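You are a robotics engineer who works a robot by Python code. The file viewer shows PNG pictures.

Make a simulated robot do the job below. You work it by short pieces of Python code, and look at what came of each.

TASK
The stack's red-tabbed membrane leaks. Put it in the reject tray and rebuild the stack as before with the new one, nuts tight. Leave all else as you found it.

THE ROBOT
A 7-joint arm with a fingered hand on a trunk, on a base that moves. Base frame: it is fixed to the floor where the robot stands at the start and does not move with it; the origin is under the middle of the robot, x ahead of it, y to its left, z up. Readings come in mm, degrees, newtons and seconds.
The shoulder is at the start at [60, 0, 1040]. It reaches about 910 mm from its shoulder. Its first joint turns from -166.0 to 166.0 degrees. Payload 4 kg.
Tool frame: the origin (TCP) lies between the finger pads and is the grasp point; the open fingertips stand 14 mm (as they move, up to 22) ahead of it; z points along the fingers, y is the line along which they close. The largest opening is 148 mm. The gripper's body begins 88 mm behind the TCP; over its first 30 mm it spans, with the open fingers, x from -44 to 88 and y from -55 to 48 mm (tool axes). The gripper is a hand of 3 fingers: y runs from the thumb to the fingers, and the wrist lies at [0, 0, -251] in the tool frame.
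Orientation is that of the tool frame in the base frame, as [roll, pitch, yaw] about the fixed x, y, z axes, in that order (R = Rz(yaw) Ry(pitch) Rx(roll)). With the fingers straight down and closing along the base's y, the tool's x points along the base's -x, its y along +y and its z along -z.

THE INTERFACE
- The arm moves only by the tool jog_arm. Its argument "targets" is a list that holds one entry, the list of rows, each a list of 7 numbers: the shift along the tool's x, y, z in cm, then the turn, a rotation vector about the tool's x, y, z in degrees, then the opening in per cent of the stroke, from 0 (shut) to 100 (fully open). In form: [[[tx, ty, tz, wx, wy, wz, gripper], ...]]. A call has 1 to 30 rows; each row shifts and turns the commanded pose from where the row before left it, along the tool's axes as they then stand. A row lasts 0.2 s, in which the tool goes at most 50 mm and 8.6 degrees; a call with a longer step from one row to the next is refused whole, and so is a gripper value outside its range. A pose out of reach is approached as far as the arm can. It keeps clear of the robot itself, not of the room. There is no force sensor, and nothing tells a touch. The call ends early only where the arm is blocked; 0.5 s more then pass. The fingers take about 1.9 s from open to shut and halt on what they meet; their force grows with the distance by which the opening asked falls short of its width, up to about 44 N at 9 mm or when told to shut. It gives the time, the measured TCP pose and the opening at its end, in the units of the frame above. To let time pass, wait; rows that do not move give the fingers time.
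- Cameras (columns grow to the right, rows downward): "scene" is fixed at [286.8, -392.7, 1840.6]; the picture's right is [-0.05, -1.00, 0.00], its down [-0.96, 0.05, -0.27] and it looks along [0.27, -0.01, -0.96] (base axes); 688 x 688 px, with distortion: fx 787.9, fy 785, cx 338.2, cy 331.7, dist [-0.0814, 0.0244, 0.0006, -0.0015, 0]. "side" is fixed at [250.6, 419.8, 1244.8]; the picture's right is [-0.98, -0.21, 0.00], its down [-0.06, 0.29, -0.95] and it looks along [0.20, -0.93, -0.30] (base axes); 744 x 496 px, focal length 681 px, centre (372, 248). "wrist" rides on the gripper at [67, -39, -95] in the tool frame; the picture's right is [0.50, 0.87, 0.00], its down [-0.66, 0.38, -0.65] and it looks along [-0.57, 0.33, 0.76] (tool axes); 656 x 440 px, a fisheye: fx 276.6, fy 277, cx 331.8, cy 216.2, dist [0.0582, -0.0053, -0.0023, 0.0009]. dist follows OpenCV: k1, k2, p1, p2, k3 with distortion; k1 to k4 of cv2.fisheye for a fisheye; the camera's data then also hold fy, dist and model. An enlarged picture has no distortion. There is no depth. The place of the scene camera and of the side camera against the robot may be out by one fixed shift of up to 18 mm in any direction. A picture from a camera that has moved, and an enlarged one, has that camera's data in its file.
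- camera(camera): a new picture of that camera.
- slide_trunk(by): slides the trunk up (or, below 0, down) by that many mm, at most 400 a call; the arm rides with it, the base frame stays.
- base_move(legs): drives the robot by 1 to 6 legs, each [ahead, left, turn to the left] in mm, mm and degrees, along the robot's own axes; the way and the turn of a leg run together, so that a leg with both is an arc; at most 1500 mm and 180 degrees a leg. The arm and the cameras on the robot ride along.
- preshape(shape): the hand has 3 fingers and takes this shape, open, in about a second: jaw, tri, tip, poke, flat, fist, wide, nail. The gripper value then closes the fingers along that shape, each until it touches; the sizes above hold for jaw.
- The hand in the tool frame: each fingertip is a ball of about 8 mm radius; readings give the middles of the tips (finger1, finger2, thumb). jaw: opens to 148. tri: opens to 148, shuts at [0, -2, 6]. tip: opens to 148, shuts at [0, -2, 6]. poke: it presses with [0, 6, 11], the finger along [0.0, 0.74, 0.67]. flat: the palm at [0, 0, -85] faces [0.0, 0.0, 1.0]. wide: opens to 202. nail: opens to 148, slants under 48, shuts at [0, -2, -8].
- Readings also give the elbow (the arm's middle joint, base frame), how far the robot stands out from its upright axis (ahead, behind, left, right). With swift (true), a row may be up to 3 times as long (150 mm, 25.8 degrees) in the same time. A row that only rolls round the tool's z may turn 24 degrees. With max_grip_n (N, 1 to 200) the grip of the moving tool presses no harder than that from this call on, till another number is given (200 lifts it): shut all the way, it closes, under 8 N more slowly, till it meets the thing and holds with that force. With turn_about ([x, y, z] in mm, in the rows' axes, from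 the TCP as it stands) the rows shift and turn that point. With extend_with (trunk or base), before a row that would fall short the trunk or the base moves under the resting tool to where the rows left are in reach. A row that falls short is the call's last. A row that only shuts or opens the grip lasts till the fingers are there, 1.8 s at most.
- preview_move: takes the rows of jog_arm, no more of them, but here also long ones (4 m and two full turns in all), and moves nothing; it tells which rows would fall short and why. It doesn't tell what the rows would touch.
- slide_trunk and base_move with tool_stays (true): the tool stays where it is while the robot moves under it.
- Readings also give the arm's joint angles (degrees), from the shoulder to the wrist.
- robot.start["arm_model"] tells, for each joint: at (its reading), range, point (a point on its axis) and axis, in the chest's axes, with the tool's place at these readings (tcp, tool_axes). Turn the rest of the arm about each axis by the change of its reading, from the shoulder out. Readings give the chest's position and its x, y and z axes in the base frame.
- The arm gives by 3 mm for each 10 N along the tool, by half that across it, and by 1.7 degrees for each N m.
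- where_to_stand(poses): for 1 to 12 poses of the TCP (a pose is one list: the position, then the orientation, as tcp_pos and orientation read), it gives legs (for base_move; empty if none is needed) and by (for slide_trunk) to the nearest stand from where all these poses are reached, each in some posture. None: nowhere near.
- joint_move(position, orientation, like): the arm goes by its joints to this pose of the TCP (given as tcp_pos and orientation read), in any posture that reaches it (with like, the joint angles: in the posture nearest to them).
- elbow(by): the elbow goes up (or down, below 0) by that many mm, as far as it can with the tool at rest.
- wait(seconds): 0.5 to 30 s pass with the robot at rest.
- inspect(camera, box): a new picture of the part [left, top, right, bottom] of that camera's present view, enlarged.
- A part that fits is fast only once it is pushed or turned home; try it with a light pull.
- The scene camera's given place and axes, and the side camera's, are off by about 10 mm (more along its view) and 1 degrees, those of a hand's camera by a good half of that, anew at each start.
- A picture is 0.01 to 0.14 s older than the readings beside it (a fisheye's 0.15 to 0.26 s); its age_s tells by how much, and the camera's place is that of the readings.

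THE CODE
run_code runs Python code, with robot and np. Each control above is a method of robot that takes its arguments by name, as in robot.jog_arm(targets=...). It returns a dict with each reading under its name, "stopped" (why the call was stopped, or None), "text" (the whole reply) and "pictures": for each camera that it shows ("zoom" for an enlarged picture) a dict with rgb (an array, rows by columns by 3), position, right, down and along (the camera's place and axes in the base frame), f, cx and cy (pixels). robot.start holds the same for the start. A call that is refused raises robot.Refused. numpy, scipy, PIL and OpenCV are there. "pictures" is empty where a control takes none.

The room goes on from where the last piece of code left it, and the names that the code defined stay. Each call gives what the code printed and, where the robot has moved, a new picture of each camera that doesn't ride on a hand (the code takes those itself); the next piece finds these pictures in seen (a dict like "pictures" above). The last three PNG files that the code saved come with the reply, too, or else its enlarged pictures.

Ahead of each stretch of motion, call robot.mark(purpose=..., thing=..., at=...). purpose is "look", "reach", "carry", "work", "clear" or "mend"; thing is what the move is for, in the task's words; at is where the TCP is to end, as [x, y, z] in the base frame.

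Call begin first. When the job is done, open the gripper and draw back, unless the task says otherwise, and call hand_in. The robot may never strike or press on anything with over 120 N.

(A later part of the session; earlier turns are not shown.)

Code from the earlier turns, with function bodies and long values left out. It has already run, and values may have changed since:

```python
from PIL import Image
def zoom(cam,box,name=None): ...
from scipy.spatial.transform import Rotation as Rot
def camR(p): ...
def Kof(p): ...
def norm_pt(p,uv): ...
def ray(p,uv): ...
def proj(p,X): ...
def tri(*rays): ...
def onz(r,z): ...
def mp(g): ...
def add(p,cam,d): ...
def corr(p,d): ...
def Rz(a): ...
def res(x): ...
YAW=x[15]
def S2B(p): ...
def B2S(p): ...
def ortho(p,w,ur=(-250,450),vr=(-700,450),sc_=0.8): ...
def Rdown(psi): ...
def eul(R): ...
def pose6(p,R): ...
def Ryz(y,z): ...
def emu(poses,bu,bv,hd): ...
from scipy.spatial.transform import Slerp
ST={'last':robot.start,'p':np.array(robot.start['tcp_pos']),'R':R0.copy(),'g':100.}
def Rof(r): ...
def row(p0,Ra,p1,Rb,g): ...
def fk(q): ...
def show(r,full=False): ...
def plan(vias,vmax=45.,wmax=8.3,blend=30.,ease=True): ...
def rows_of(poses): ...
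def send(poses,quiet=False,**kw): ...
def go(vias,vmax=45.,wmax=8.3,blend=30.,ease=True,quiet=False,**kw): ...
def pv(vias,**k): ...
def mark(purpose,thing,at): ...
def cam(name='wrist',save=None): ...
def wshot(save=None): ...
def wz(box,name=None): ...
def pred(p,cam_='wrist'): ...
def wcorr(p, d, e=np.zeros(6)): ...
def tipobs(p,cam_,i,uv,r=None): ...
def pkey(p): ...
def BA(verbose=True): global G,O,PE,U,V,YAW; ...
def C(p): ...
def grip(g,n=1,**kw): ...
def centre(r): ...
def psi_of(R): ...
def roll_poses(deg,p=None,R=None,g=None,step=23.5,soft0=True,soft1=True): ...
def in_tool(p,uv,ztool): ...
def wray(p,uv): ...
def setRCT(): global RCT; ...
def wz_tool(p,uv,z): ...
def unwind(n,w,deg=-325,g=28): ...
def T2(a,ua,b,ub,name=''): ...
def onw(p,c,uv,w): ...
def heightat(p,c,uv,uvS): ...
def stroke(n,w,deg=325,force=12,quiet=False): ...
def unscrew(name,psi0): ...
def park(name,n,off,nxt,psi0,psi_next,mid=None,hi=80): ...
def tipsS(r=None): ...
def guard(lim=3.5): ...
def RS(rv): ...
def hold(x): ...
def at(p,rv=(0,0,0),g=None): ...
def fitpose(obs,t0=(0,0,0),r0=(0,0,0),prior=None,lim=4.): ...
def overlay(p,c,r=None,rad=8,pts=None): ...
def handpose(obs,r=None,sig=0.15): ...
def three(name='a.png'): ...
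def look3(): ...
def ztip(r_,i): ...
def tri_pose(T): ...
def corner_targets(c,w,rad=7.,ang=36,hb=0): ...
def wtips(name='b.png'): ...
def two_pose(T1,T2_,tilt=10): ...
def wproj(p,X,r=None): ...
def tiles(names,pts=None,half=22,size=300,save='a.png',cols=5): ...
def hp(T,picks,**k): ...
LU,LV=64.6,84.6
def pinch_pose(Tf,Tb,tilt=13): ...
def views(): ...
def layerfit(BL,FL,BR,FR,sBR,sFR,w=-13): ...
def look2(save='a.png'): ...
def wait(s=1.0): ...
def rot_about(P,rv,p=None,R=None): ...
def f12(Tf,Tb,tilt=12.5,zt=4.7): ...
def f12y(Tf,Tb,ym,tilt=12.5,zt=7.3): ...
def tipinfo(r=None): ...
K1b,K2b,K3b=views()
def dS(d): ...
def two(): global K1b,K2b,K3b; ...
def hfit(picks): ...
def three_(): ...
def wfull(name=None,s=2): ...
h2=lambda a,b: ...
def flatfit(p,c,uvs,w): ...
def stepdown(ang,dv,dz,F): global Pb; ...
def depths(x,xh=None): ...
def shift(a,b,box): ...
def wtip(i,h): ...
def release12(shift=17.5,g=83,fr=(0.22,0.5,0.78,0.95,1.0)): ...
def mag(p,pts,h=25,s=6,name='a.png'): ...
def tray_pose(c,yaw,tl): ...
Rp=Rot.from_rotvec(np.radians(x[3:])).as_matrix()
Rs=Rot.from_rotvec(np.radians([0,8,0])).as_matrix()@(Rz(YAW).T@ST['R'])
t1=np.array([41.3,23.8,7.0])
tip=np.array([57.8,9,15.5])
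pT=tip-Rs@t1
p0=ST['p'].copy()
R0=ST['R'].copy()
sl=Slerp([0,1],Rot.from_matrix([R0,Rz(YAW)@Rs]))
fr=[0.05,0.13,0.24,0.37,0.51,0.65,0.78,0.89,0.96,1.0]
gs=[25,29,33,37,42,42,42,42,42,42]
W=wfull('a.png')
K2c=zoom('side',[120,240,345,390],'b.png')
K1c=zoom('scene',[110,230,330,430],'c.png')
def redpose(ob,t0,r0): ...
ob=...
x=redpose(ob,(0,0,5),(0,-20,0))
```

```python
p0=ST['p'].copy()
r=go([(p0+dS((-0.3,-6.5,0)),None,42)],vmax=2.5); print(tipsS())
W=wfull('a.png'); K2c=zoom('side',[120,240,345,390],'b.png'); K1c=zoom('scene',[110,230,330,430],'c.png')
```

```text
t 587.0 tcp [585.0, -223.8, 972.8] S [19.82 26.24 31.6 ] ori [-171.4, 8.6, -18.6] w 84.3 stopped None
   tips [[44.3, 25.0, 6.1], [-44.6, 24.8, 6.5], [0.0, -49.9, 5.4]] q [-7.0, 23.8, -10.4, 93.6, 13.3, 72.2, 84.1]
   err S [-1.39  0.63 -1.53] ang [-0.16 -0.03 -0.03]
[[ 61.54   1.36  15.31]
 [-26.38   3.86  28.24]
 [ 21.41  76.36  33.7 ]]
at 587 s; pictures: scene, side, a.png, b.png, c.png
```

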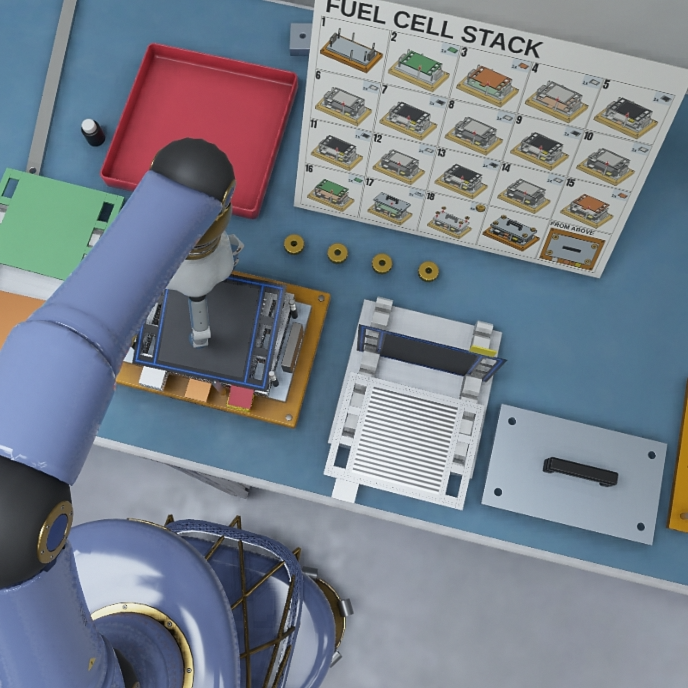

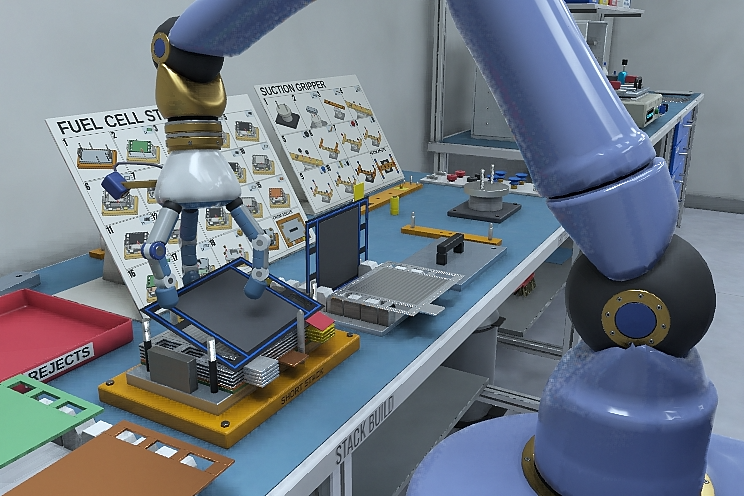

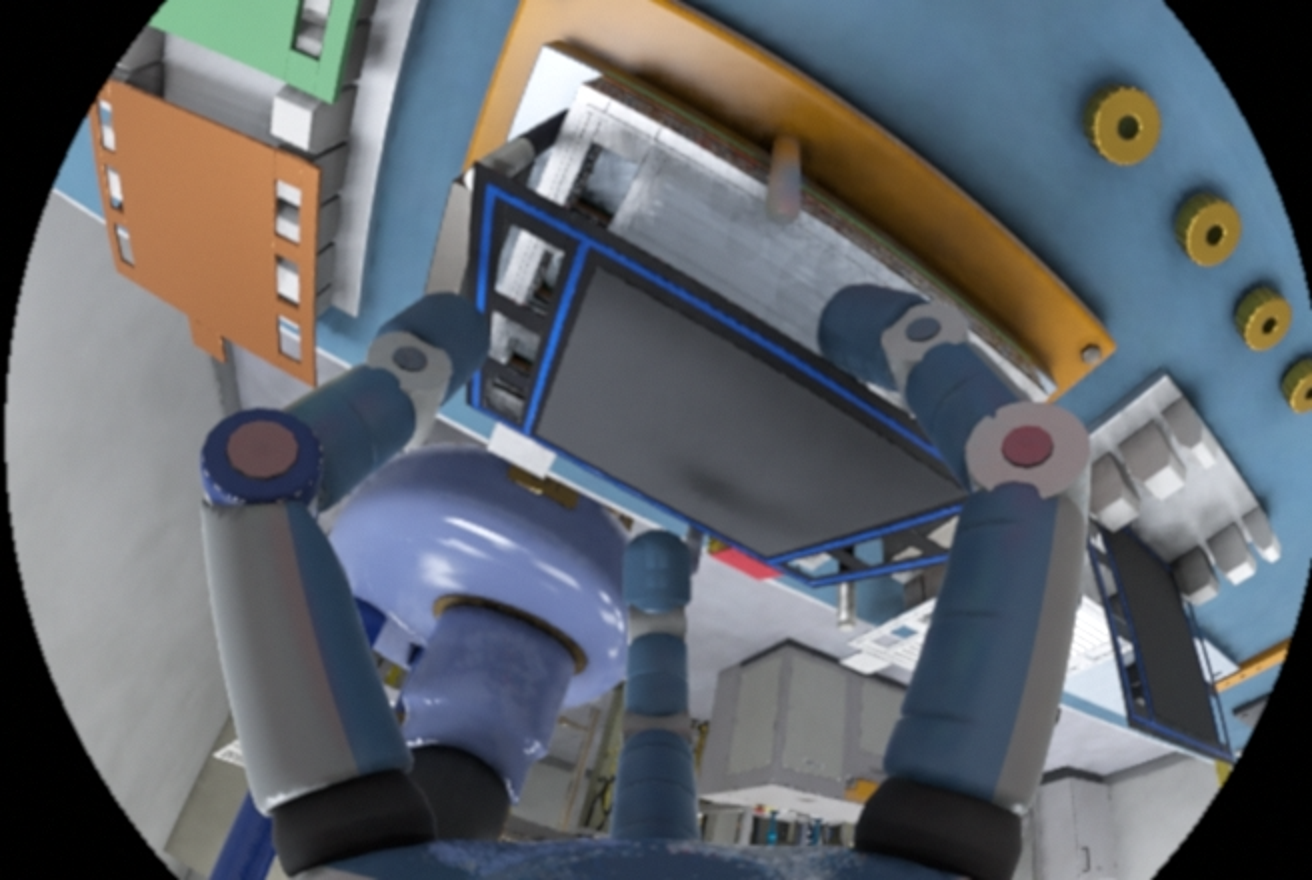

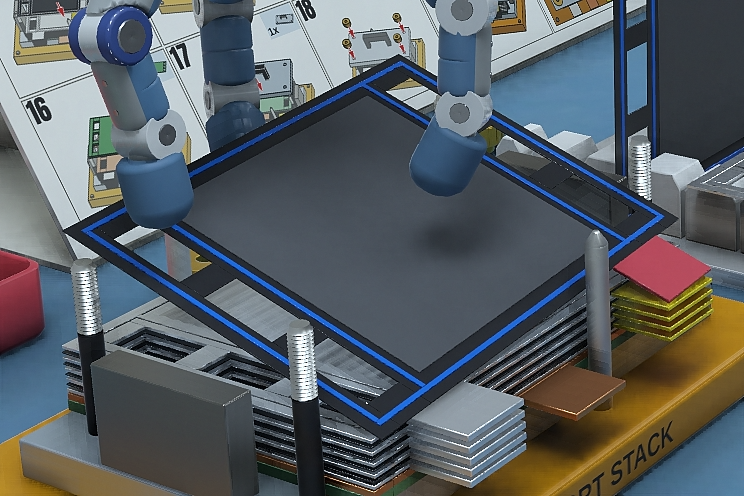

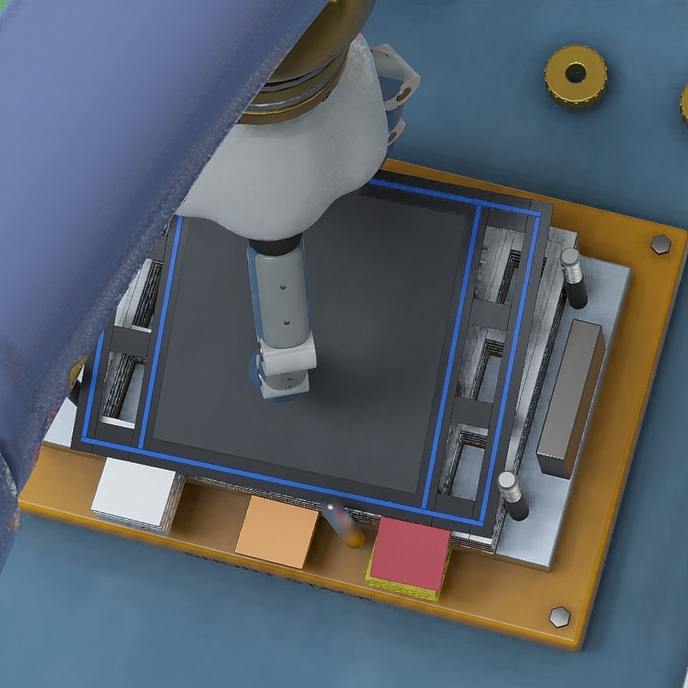

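```python
p0=ST['p'].copy()
r=go([(p0+dS((0.3,-12,0)),None,42)],vmax=3); print(tipsS())
W=wfull('a.png'); K2c=zoom('side',[120,240,345,390],'b.png'); K1c=zoom('scene',[110,230,330,430],'c.png')
```

```text
t 588.3 tcp [582.2, -235.0, 972.5] S [20.44 14.71 31.3 ] ori [-171.4, 8.6, -18.5] w 84.3 stopped None
   tips [[44.3, 25.0, 6.1], [-44.6, 24.8, 6.5], [0.0, -49.9, 5.4]] q [-5.9, 24.1, -10.8, 93.4, 13.3, 72.4, 82.6]
   err S [-1.07  1.1  -1.83] ang [-0.16 -0.03  0.07]
[[ 62.21 -10.09  15.01]
 [-25.72  -7.75  27.94]
 [ 21.95  64.84  33.4 ]]
at 588 s; pictures: scene, side, a.png, b.png, c.png
```

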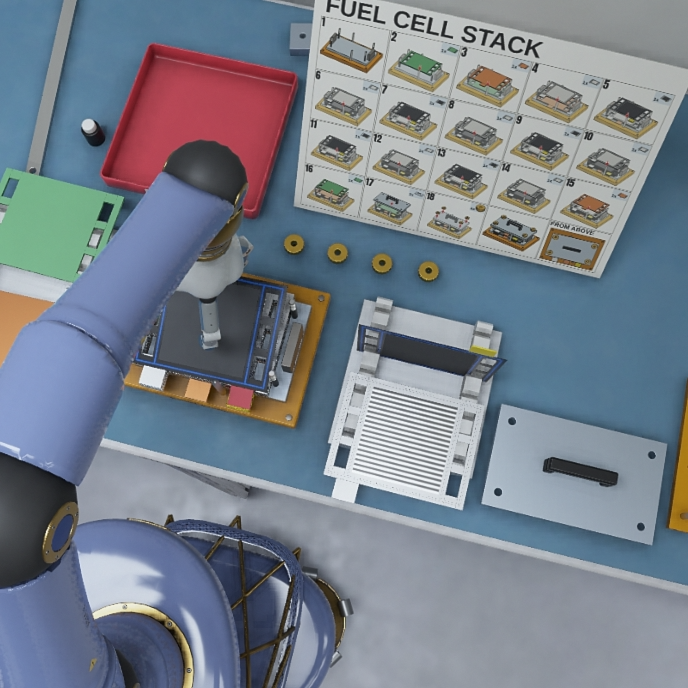

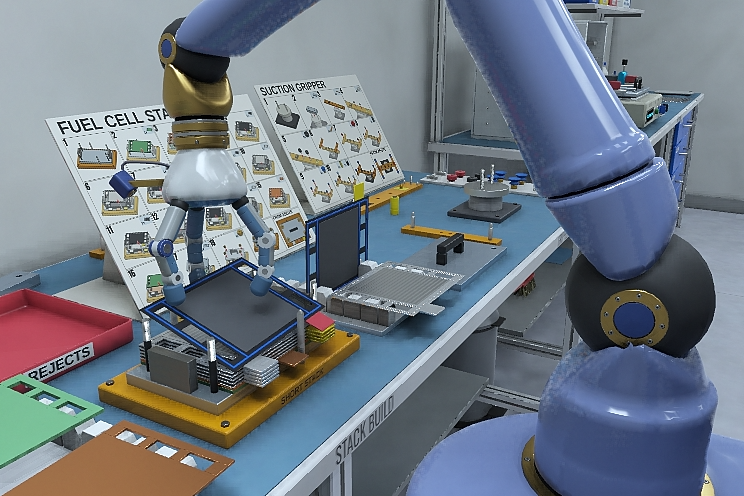

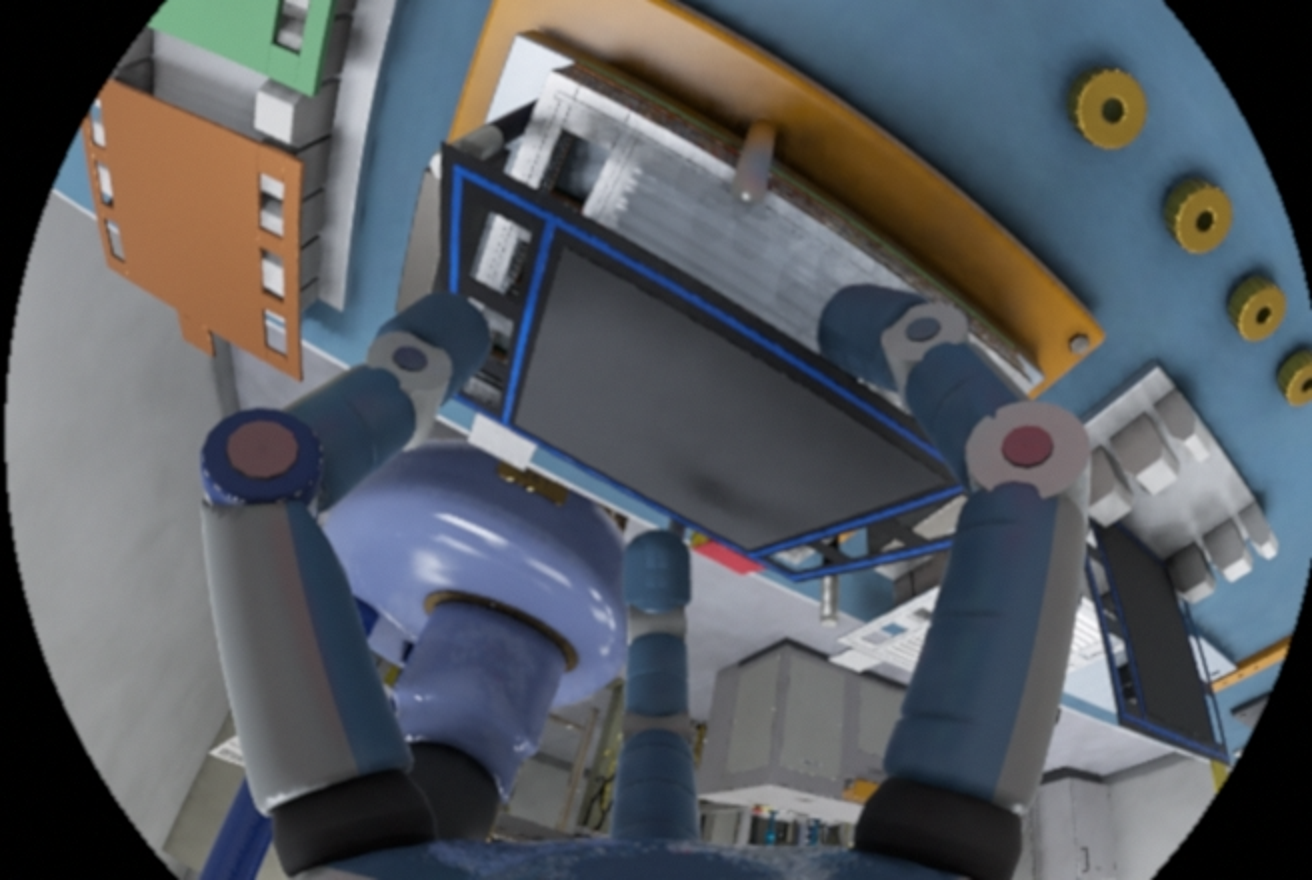

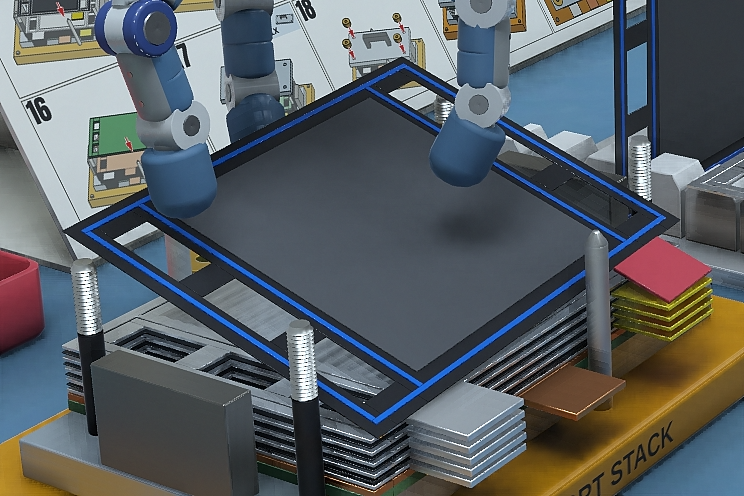

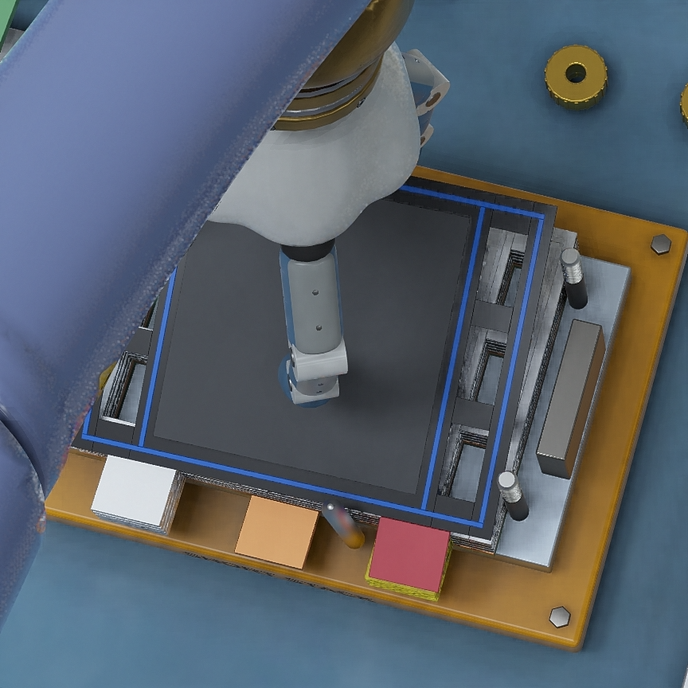

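```python
ob=[(K2c,'side',(LU,LV,0),(63,231)),(K2c,'side',(-LU,LV,0),(375,436)),(K2c,'side',(LU,-LV,0),(401,57)),(K2c,'side',(-LU,-LV,0),(680,219)),(K1c,'scene',(LU,-LV,0),(556,206)),(K1c,'scene',(-LU,-LV,0),(492,536)),(K1c,'scene',(-LU,LV,0),(72,447)),(W,'wrist',(LU,LV,0),h2(443,140))]
x=redpose(ob,(0,0,5),(0,-20,0))
wz([190,50,270,130],'a.png')
```

```text
pose [ -3.58   0.28   2.43  -2.7  -18.88   1.34] rms px 1.5794897976500117
tips in plate frame [[66.0, -12.0, -9.9], [-12.9, -9.0, 30.9], [36.1, 62.5, 23.7]]
corners w [19.0, 27.5, -14.2, -22.7]
BL [56.2 86.7 19. ]
BR [ 58.8 -82.2  27.5]
FR [-63.4 -86.2 -14.2]
FL [-66.   82.8 -22.7]
tabL [-87.1 -43.4 -24.3]
tabR [-86.7 -71.4 -22.8]
F10 [-64.8   8.3 -18.9]
B10 [57.4 12.2 22.8]
pinF in plate frame [-62.6 -26.1  22. ]
pinB in plate frame [ 70.5  25.3 -20.8]
sFL in plate frame [-33.2  89.1  26.4]
sFR in plate frame [-38.7 -89.4  18.8]
sBL in plate frame [51.7 87.8 -2.7]
sBR in plate frame [ 46.3 -90.8 -10.3]
at 588 s; pictures: c.png, a.png
```

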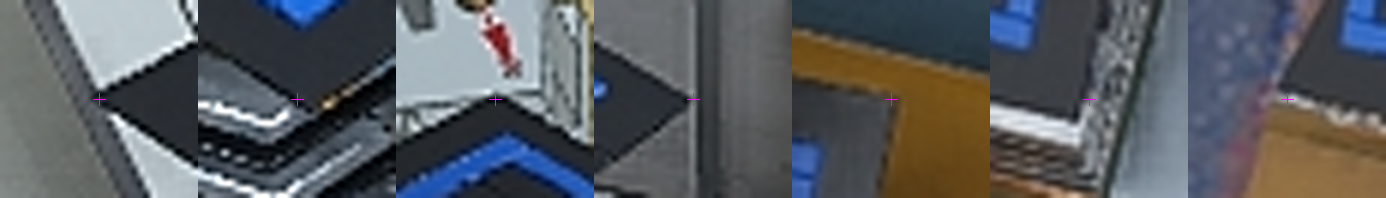

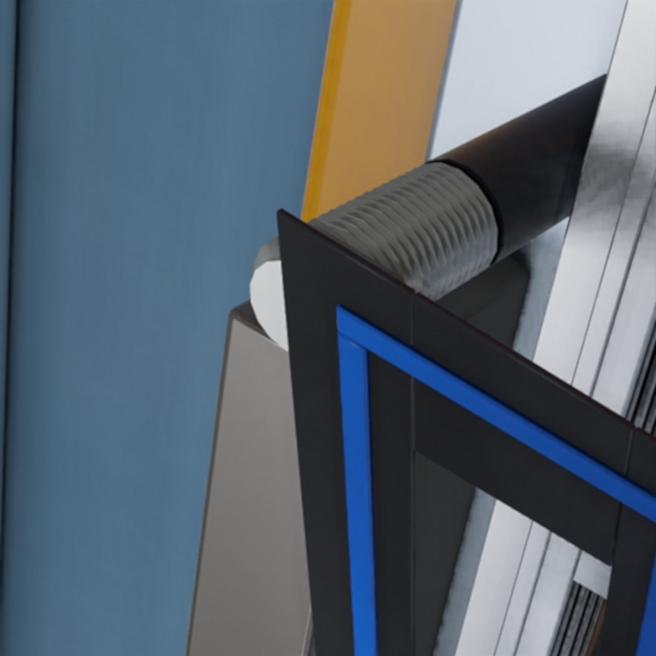

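```python
p0=ST['p'].copy()
r=go([(p0+dS((0.3,-5,-1.5)),None,42),(p0+dS((2.8,-8,-12)),None,42)],vmax=3.5,blend=3); print(tipsS())
W=wfull('a.png'); K2c=zoom('side',[120,240,345,390],'b.png'); K1c=zoom('scene',[110,230,330,430],'c.png')
```

```text
t 590.1 tcp [581.8, -245.7, 961.0] S [23.22  4.37 19.8 ] ori [-171.4, 8.6, -18.5] w 84.3 stopped None
   tips [[44.3, 25.0, 6.1], [-44.6, 24.8, 6.5], [0.0, -49.9, 5.4]] q [-5.0, 25.2, -11.0, 93.9, 13.5, 71.0, 81.2]
   err S [-1.1  -1.24 -1.33] ang [-0.16 -0.03  0.07]
[[ 64.98 -20.43   3.51]
 [-22.94 -18.09  16.44]
 [ 24.72  54.49  21.9 ]]
at 590 s; pictures: scene, side, a.png, b.png, c.png
```

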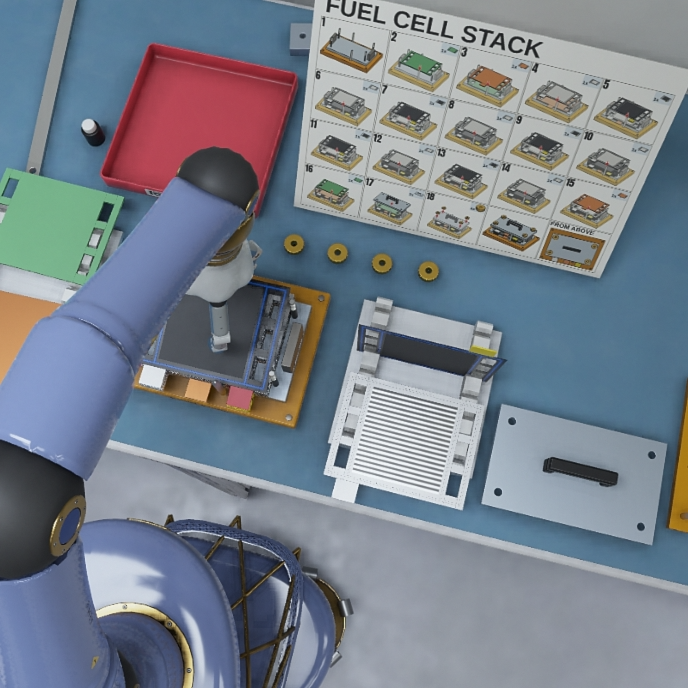

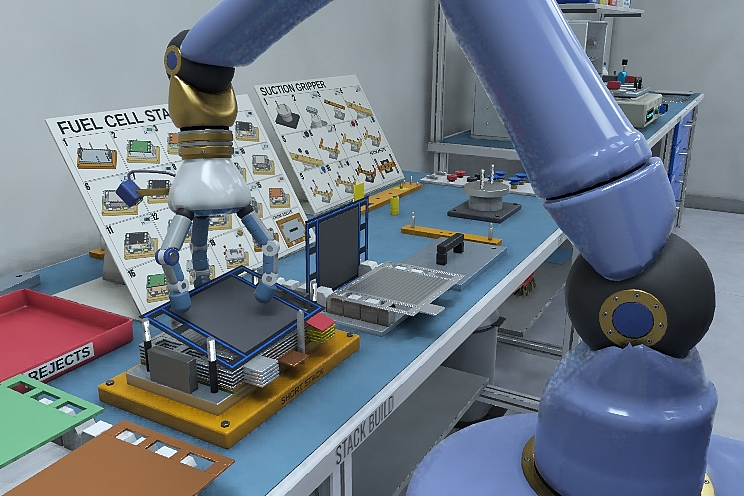

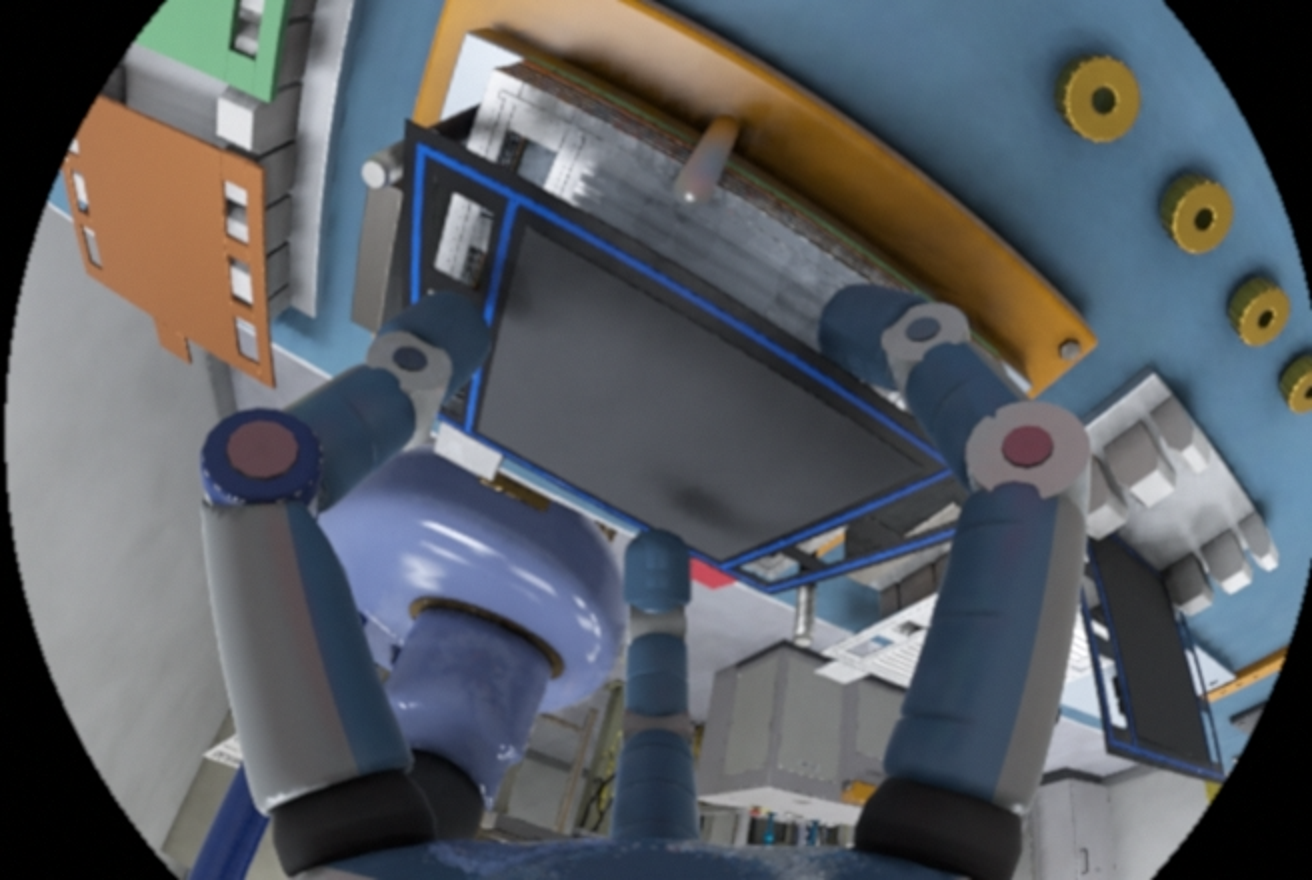

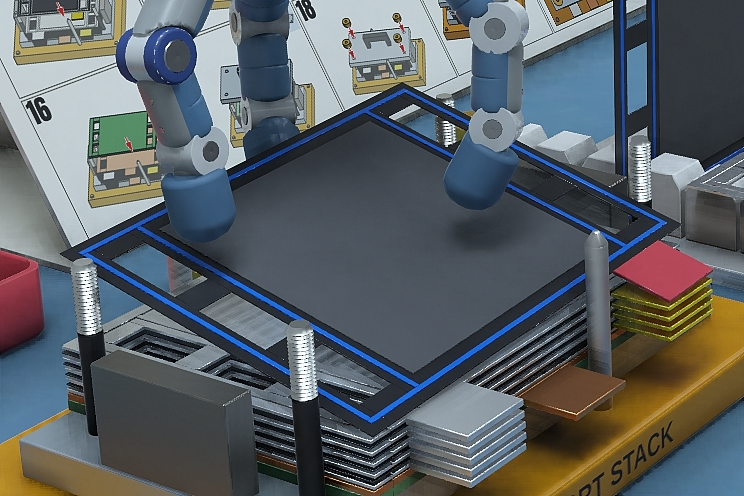

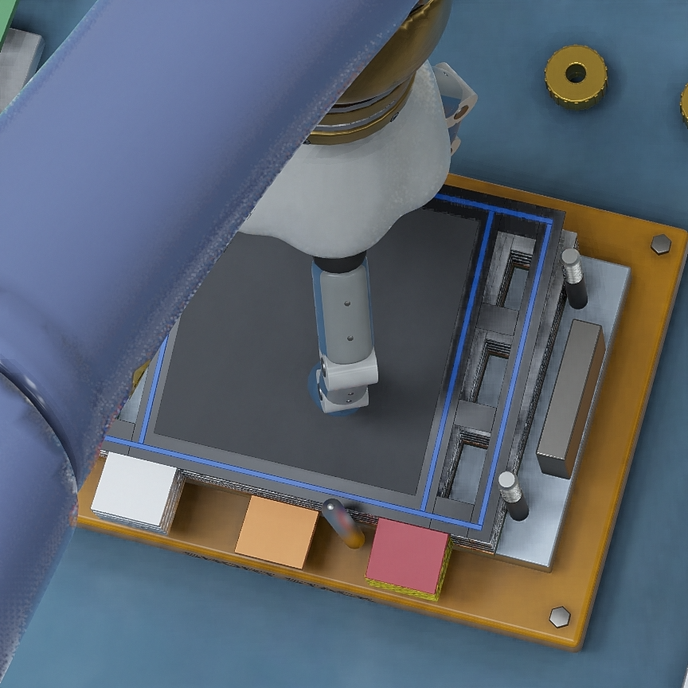

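```python
p0=ST['p'].copy()
pR,RR=f12y((-72.8,11.7,-22.2),(72.6,5.0,-22.4),41.9,tilt=17.6,zt=3.0)
A=plan([(p0+dS((2.4,6,-11.5)),None,42)],vmax=4)
p1=A[-1][0]; p2=C(pR+[0,0,11]); sl=Slerp([0,1],Rot.from_matrix([ST['R'],RR]))
B=[(p1+(p2-p1)*f,sl(f).as_matrix(),g) for f,g in zip([0.04,0.17,0.38,0.62,0.84,0.96,1,1],[49,56,63,70,77,80,80,80])]
r=send(A+B); print(tipsS()); tipinfo()
W=wfull('c.png'); two(); Image.fromarray(np.hstack([K1b['rgb'][:496],K2b['rgb']])).save('a.png'); Image.fromarray(W['rgb']).resize((1312,880),Image.BICUBIC).save('b.png')
```

```text
t 593.2 tcp [574.6, -198.3, 946.2] S [ 2.36 47.54  5.  ] ori [-162.5, 0.0, -19.8] w 160.7 stopped None
   tips [[76.5, 44.7, 2.3], [-75.6, 43.5, 1.7], [0.1, -89.1, 1.9]] q [-3.4, 17.6, -7.7, 109.4, 24.1, 56.1, 74.4]
   err S [-1.75  0.5  -0.23] ang [-0.1  -0.07 -0.02]
[[ 76.84   2.1  -10.64]
 [-75.05  10.12  -9.71]
 [  6.43 132.99  29.98]]
tool [[76.5, 44.7, 2.3], [-75.6, 43.5, 1.7], [0.1, -89.1, 1.9]] lat -0.5 0.1 rad 88.6 87.2
at 593 s; pictures: scene, side, c.png, a.png, b.png
```

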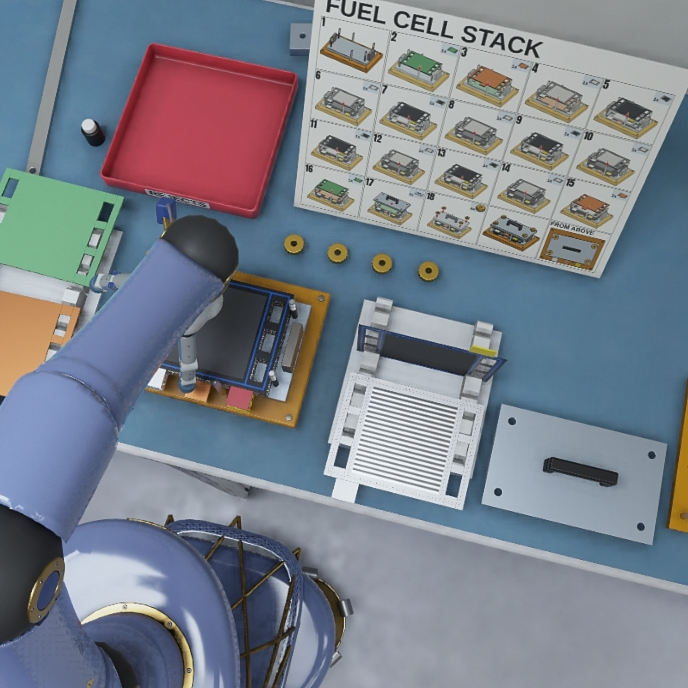

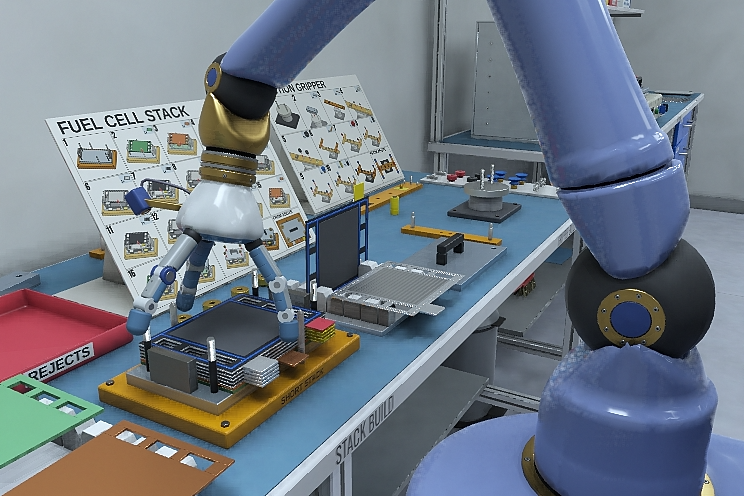

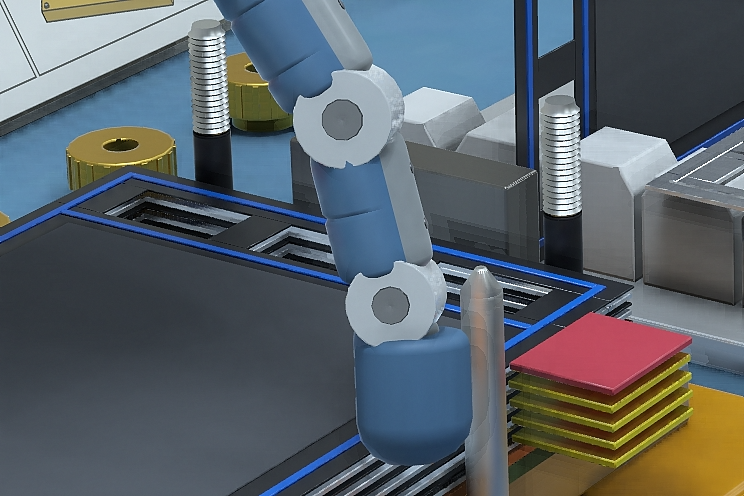

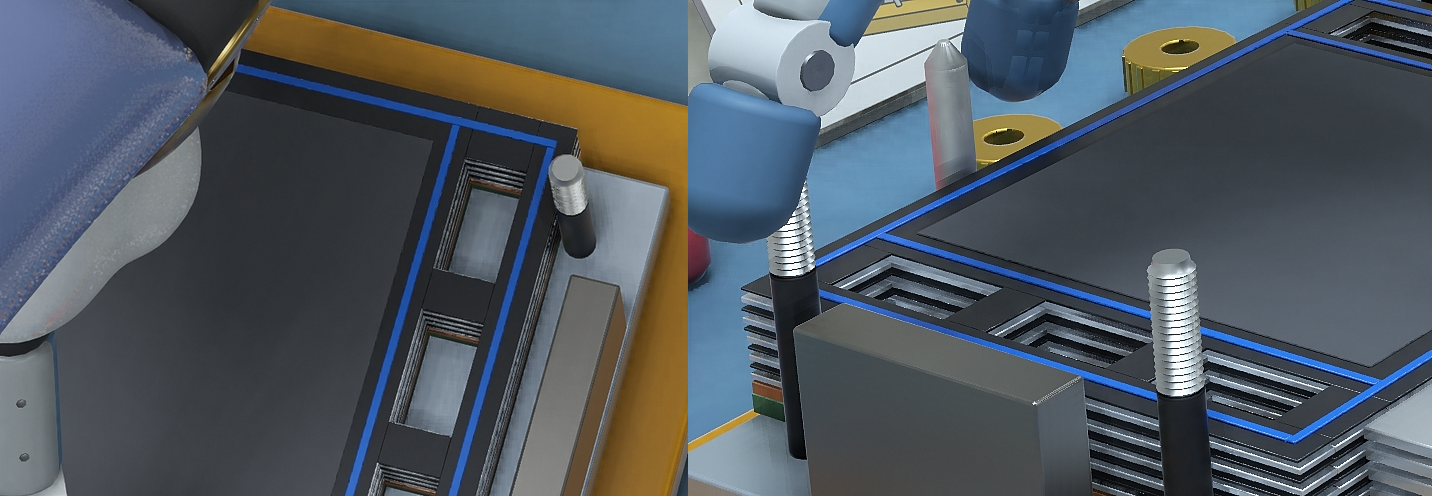

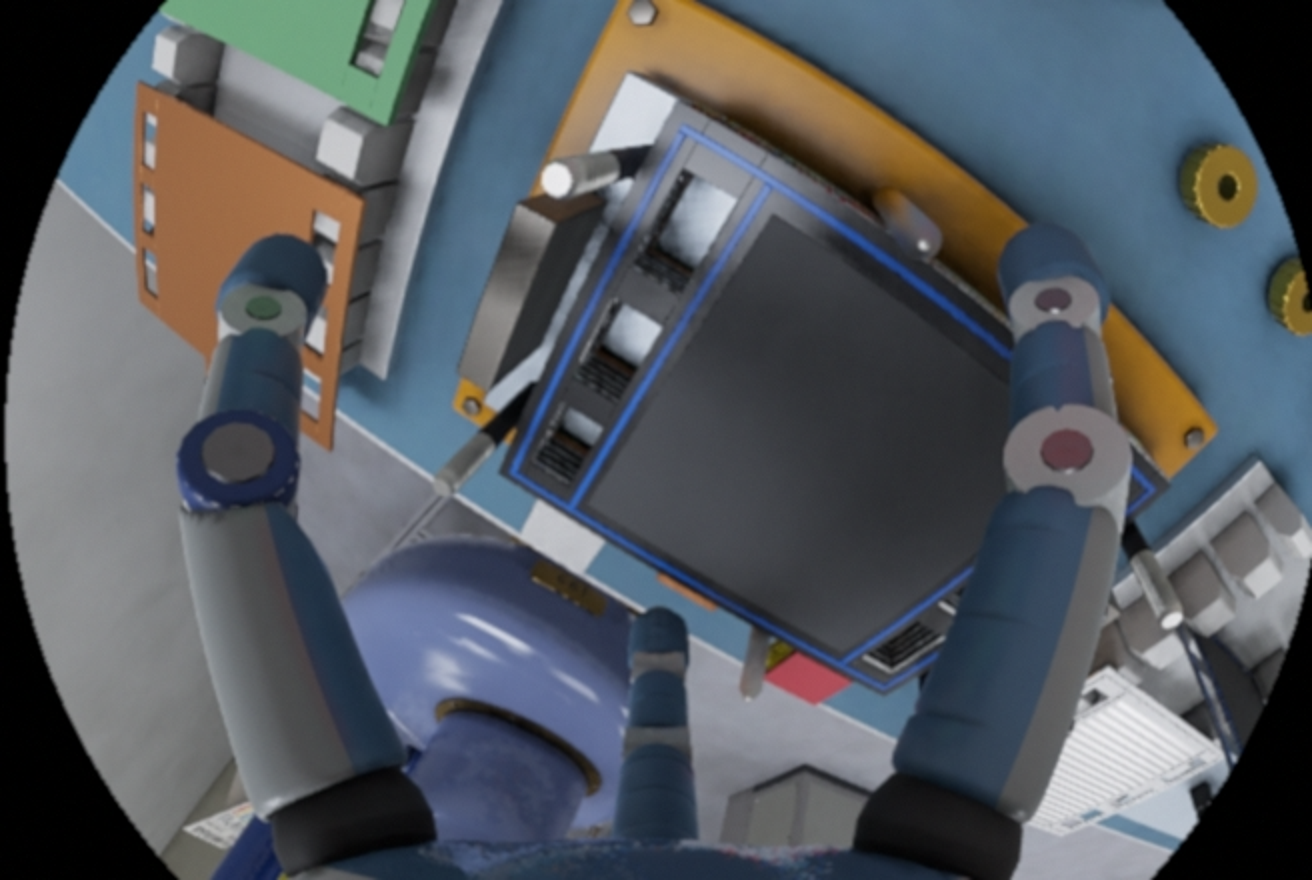

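```python
pR,RR=f12y((-72.5,10.5,-22.8),(72.9,4.4,-21.8),41.9,tilt=17.6,zt=3.0)
mark('mend','red-tabbed membrane',C(pR))
r=go([(C(pR),RR,80)],vmax=8); print(tipsS())
r=grip(20,max_grip_n=10); print(tipsS()); tipinfo()
T=tiles(['pinF','pinB','sBR','sFL','sBL','boltFL','boltBR'],save='d.png'); three_()
```

```text
t 594.1 tcp [574.8, -198.3, 934.6] S [ 2.56 47.6  -6.6 ] ori [-162.3, -0.5, -19.6] w 163.4 stopped None
   tips [[76.5, 44.6, 2.3], [-77.1, 44.0, 2.3], [0.1, -89.1, 1.9]] q [-3.1, 18.4, -7.5, 110.5, 25.0, 54.0, 73.0]
   err S [-1.57  1.45 -0.83] ang [ 0.1  -0.11 -0.05]
[[ 77.33   2.56 -21.69]
 [-76.1    9.72 -22.84]
 [  6.1  132.99  18.68]]
t 599.3 tcp [574.8, -201.9, 934.3] S [ 3.62 44.16 -6.9 ] ori [-162.5, -0.5, -19.7] w 132.8 stopped None
   tips [[69.8, 36.5, 6.6], [-70.9, 37.5, 6.4], [-0.8, -57.2, 7.9]] q [-3.0, 18.4, -7.6, 110.5, 24.8, 54.0, 73.0]
   err S [-0.51 -1.99 -1.13] ang [-0.1  -0.1  -0.16]
[[ 72.03   8.25 -23.56]
 [-68.57  13.51 -24.9 ]
 [  5.27 101.07   2.76]]
tool [[69.8, 36.5, 6.6], [-70.9, 37.5, 6.4], [-0.8, -57.2, 7.9]] lat 3.3 3.0 rad 78.7 80.1
pinF [150. 147.]
pinB [446. 156.]
sBR [733. 141.]
sFL [1056.  146.]
sBL [1358.  158.]
boltFL [153. 453.]
boltBR [437. 448.]
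at 602 s; pictures: scene, side, c.png, a.png, b.png
```

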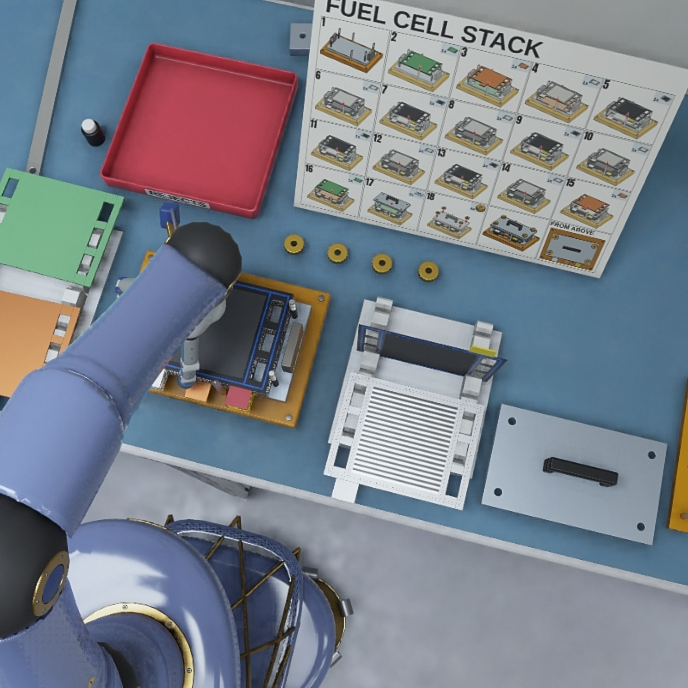

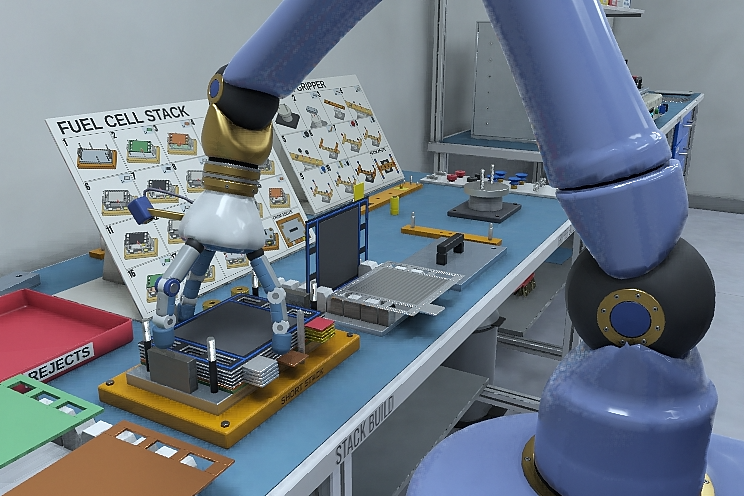

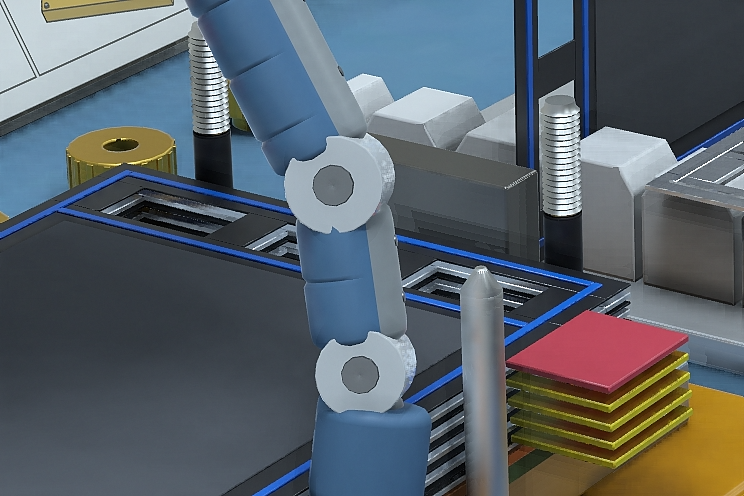

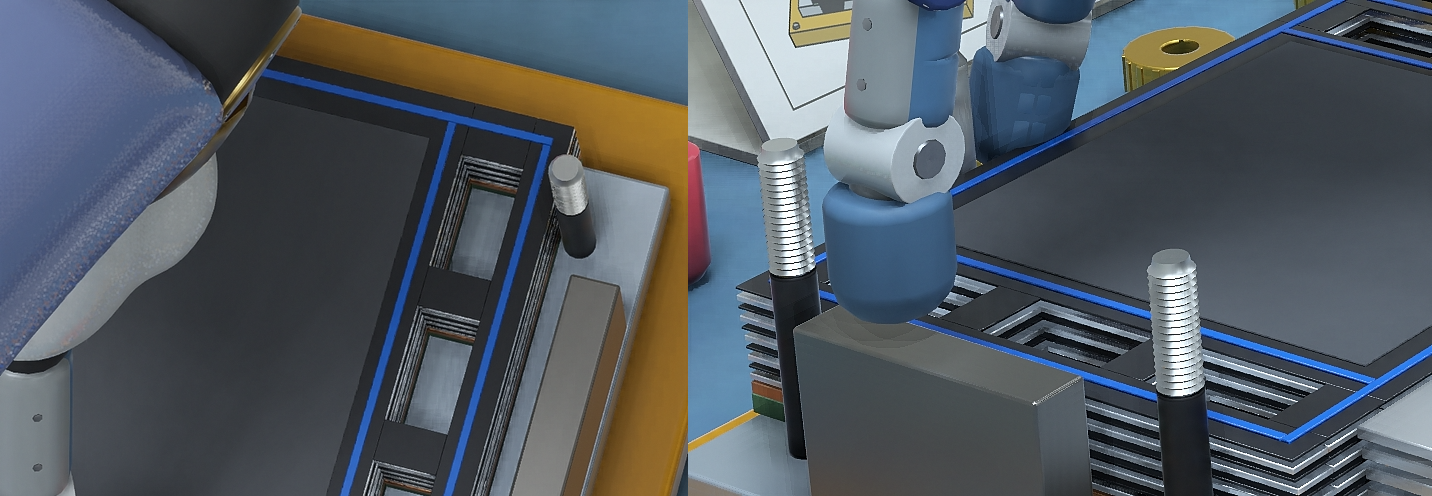

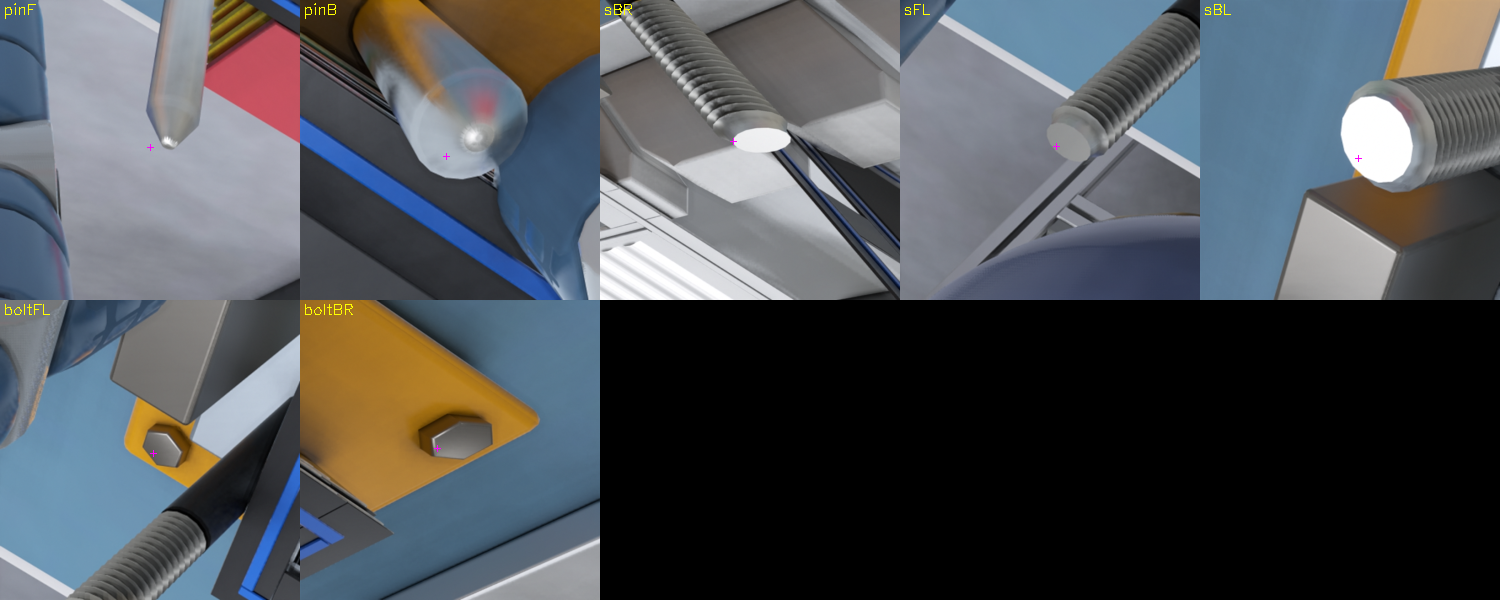

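```python
p1,R1=f12y((-70.6,12.0,-26.0),(69.8,7.8,-24.9),32.8,tilt=17.3,zt=6.6)
r=go([(C(p1),R1,20)],vmax=5,max_grip_n=15); print(tipsS()); tipinfo()
p2,R2=f12y((-70.3,10.4,-25.7),(69.7,8.0,-24.4),27.8,tilt=16,zt=7.3)
r=go([(C(p2),R2,20)],vmax=5,max_grip_n=20); print(tipsS()); tipinfo()
two(); K3p=K3b; K2p=K2b
mark('carry','red-tabbed membrane',C(p2+[0,0,50]))
pa,Ra=rot_about((0,9.5,-24),(-2,0,0))
r=go([(pa+dS((0,0.3,6)),Ra,20)],vmax=4,wmax=1.5); print(tipsS()); tipinfo()
two(); Image.fromarray(np.hstack([K3p['rgb'],K3b['rgb']])).save('c.png'); Image.fromarray(np.hstack([K1b['rgb'][:496],K2b['rgb']])).save('a.png'); z=zoom('side',[205,325,305,392],'b.png')
```

```text
t 605.0 tcp [571.5, -206.0, 931.9] S [ 1.67 39.27 -9.3 ] ori [-162.6, -0.5, -19.0] w 128.8 stopped None
   tips [[70.8, 30.7, 6.1], [-70.6, 30.2, 6.7], [0.1, -51.4, 8.2]] q [-2.3, 18.5, -7.7, 110.7, 24.8, 54.1, 71.6]
   err S [-1.08  0.33 -0.91] ang [ 0.1  -0.05 -0.14]
[[ 71.67   9.51 -23.69]
 [-69.62  14.75 -25.34]
 [  3.38  90.74  -1.76]]
tool [[70.8, 30.7, 6.1], [-70.6, 30.2, 6.7], [0.1, -51.4, 8.2]] lat 8.8 9.1 rad 76.7 76.2
t 606.0 tcp [570.6, -211.1, 931.6] S [ 2.31 34.13 -9.6 ] ori [-164.3, -0.6, -18.4] w 125.0 stopped None
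   tips [[69.5, 28.0, 7.1], [-70.3, 26.2, 7.3], [0.4, -45.5, 7.9]] q [-3.0, 18.5, -8.1, 110.5, 22.9, 53.9, 72.3]
   err S [-0.07  0.52 -0.23] ang [-0.3  -0.06 -0.28]
[[ 71.4    7.57 -23.29]
 [-68.33  12.43 -24.46]
 [  3.67  80.05  -4.89]]
tool [[69.5, 28.0, 7.1], [-70.3, 26.2, 7.3], [0.4, -45.5, 7.9]] lat 10.5 12.5 rad 74.2 74.0
t 608.1 tcp [570.0, -211.9, 936.5] S [ 1.98 33.19 -4.7 ] ori [-166.0, -0.6, -18.0] w 124.6 stopped None
   tips [[69.5, 28.0, 7.1], [-69.2, 25.6, 7.6], [0.4, -45.5, 7.9]] q [-4.4, 17.8, -8.5, 110.2, 20.6, 54.2, 74.6]
   err S [-0.41 -1.22 -0.48] ang [-0.   -0.03  0.11]
[[ 71.23   6.7  -17.64]
 [-67.41  11.23 -18.99]
 [  3.03  79.24  -1.36]]
tool [[69.5, 28.0, 7.1], [-69.2, 25.6, 7.6], [0.4, -45.5, 7.9]] lat 10.5 12.4 rad 74.2 72.7
at 611 s; pictures: scene, side, c.png, a.png, b.png
```

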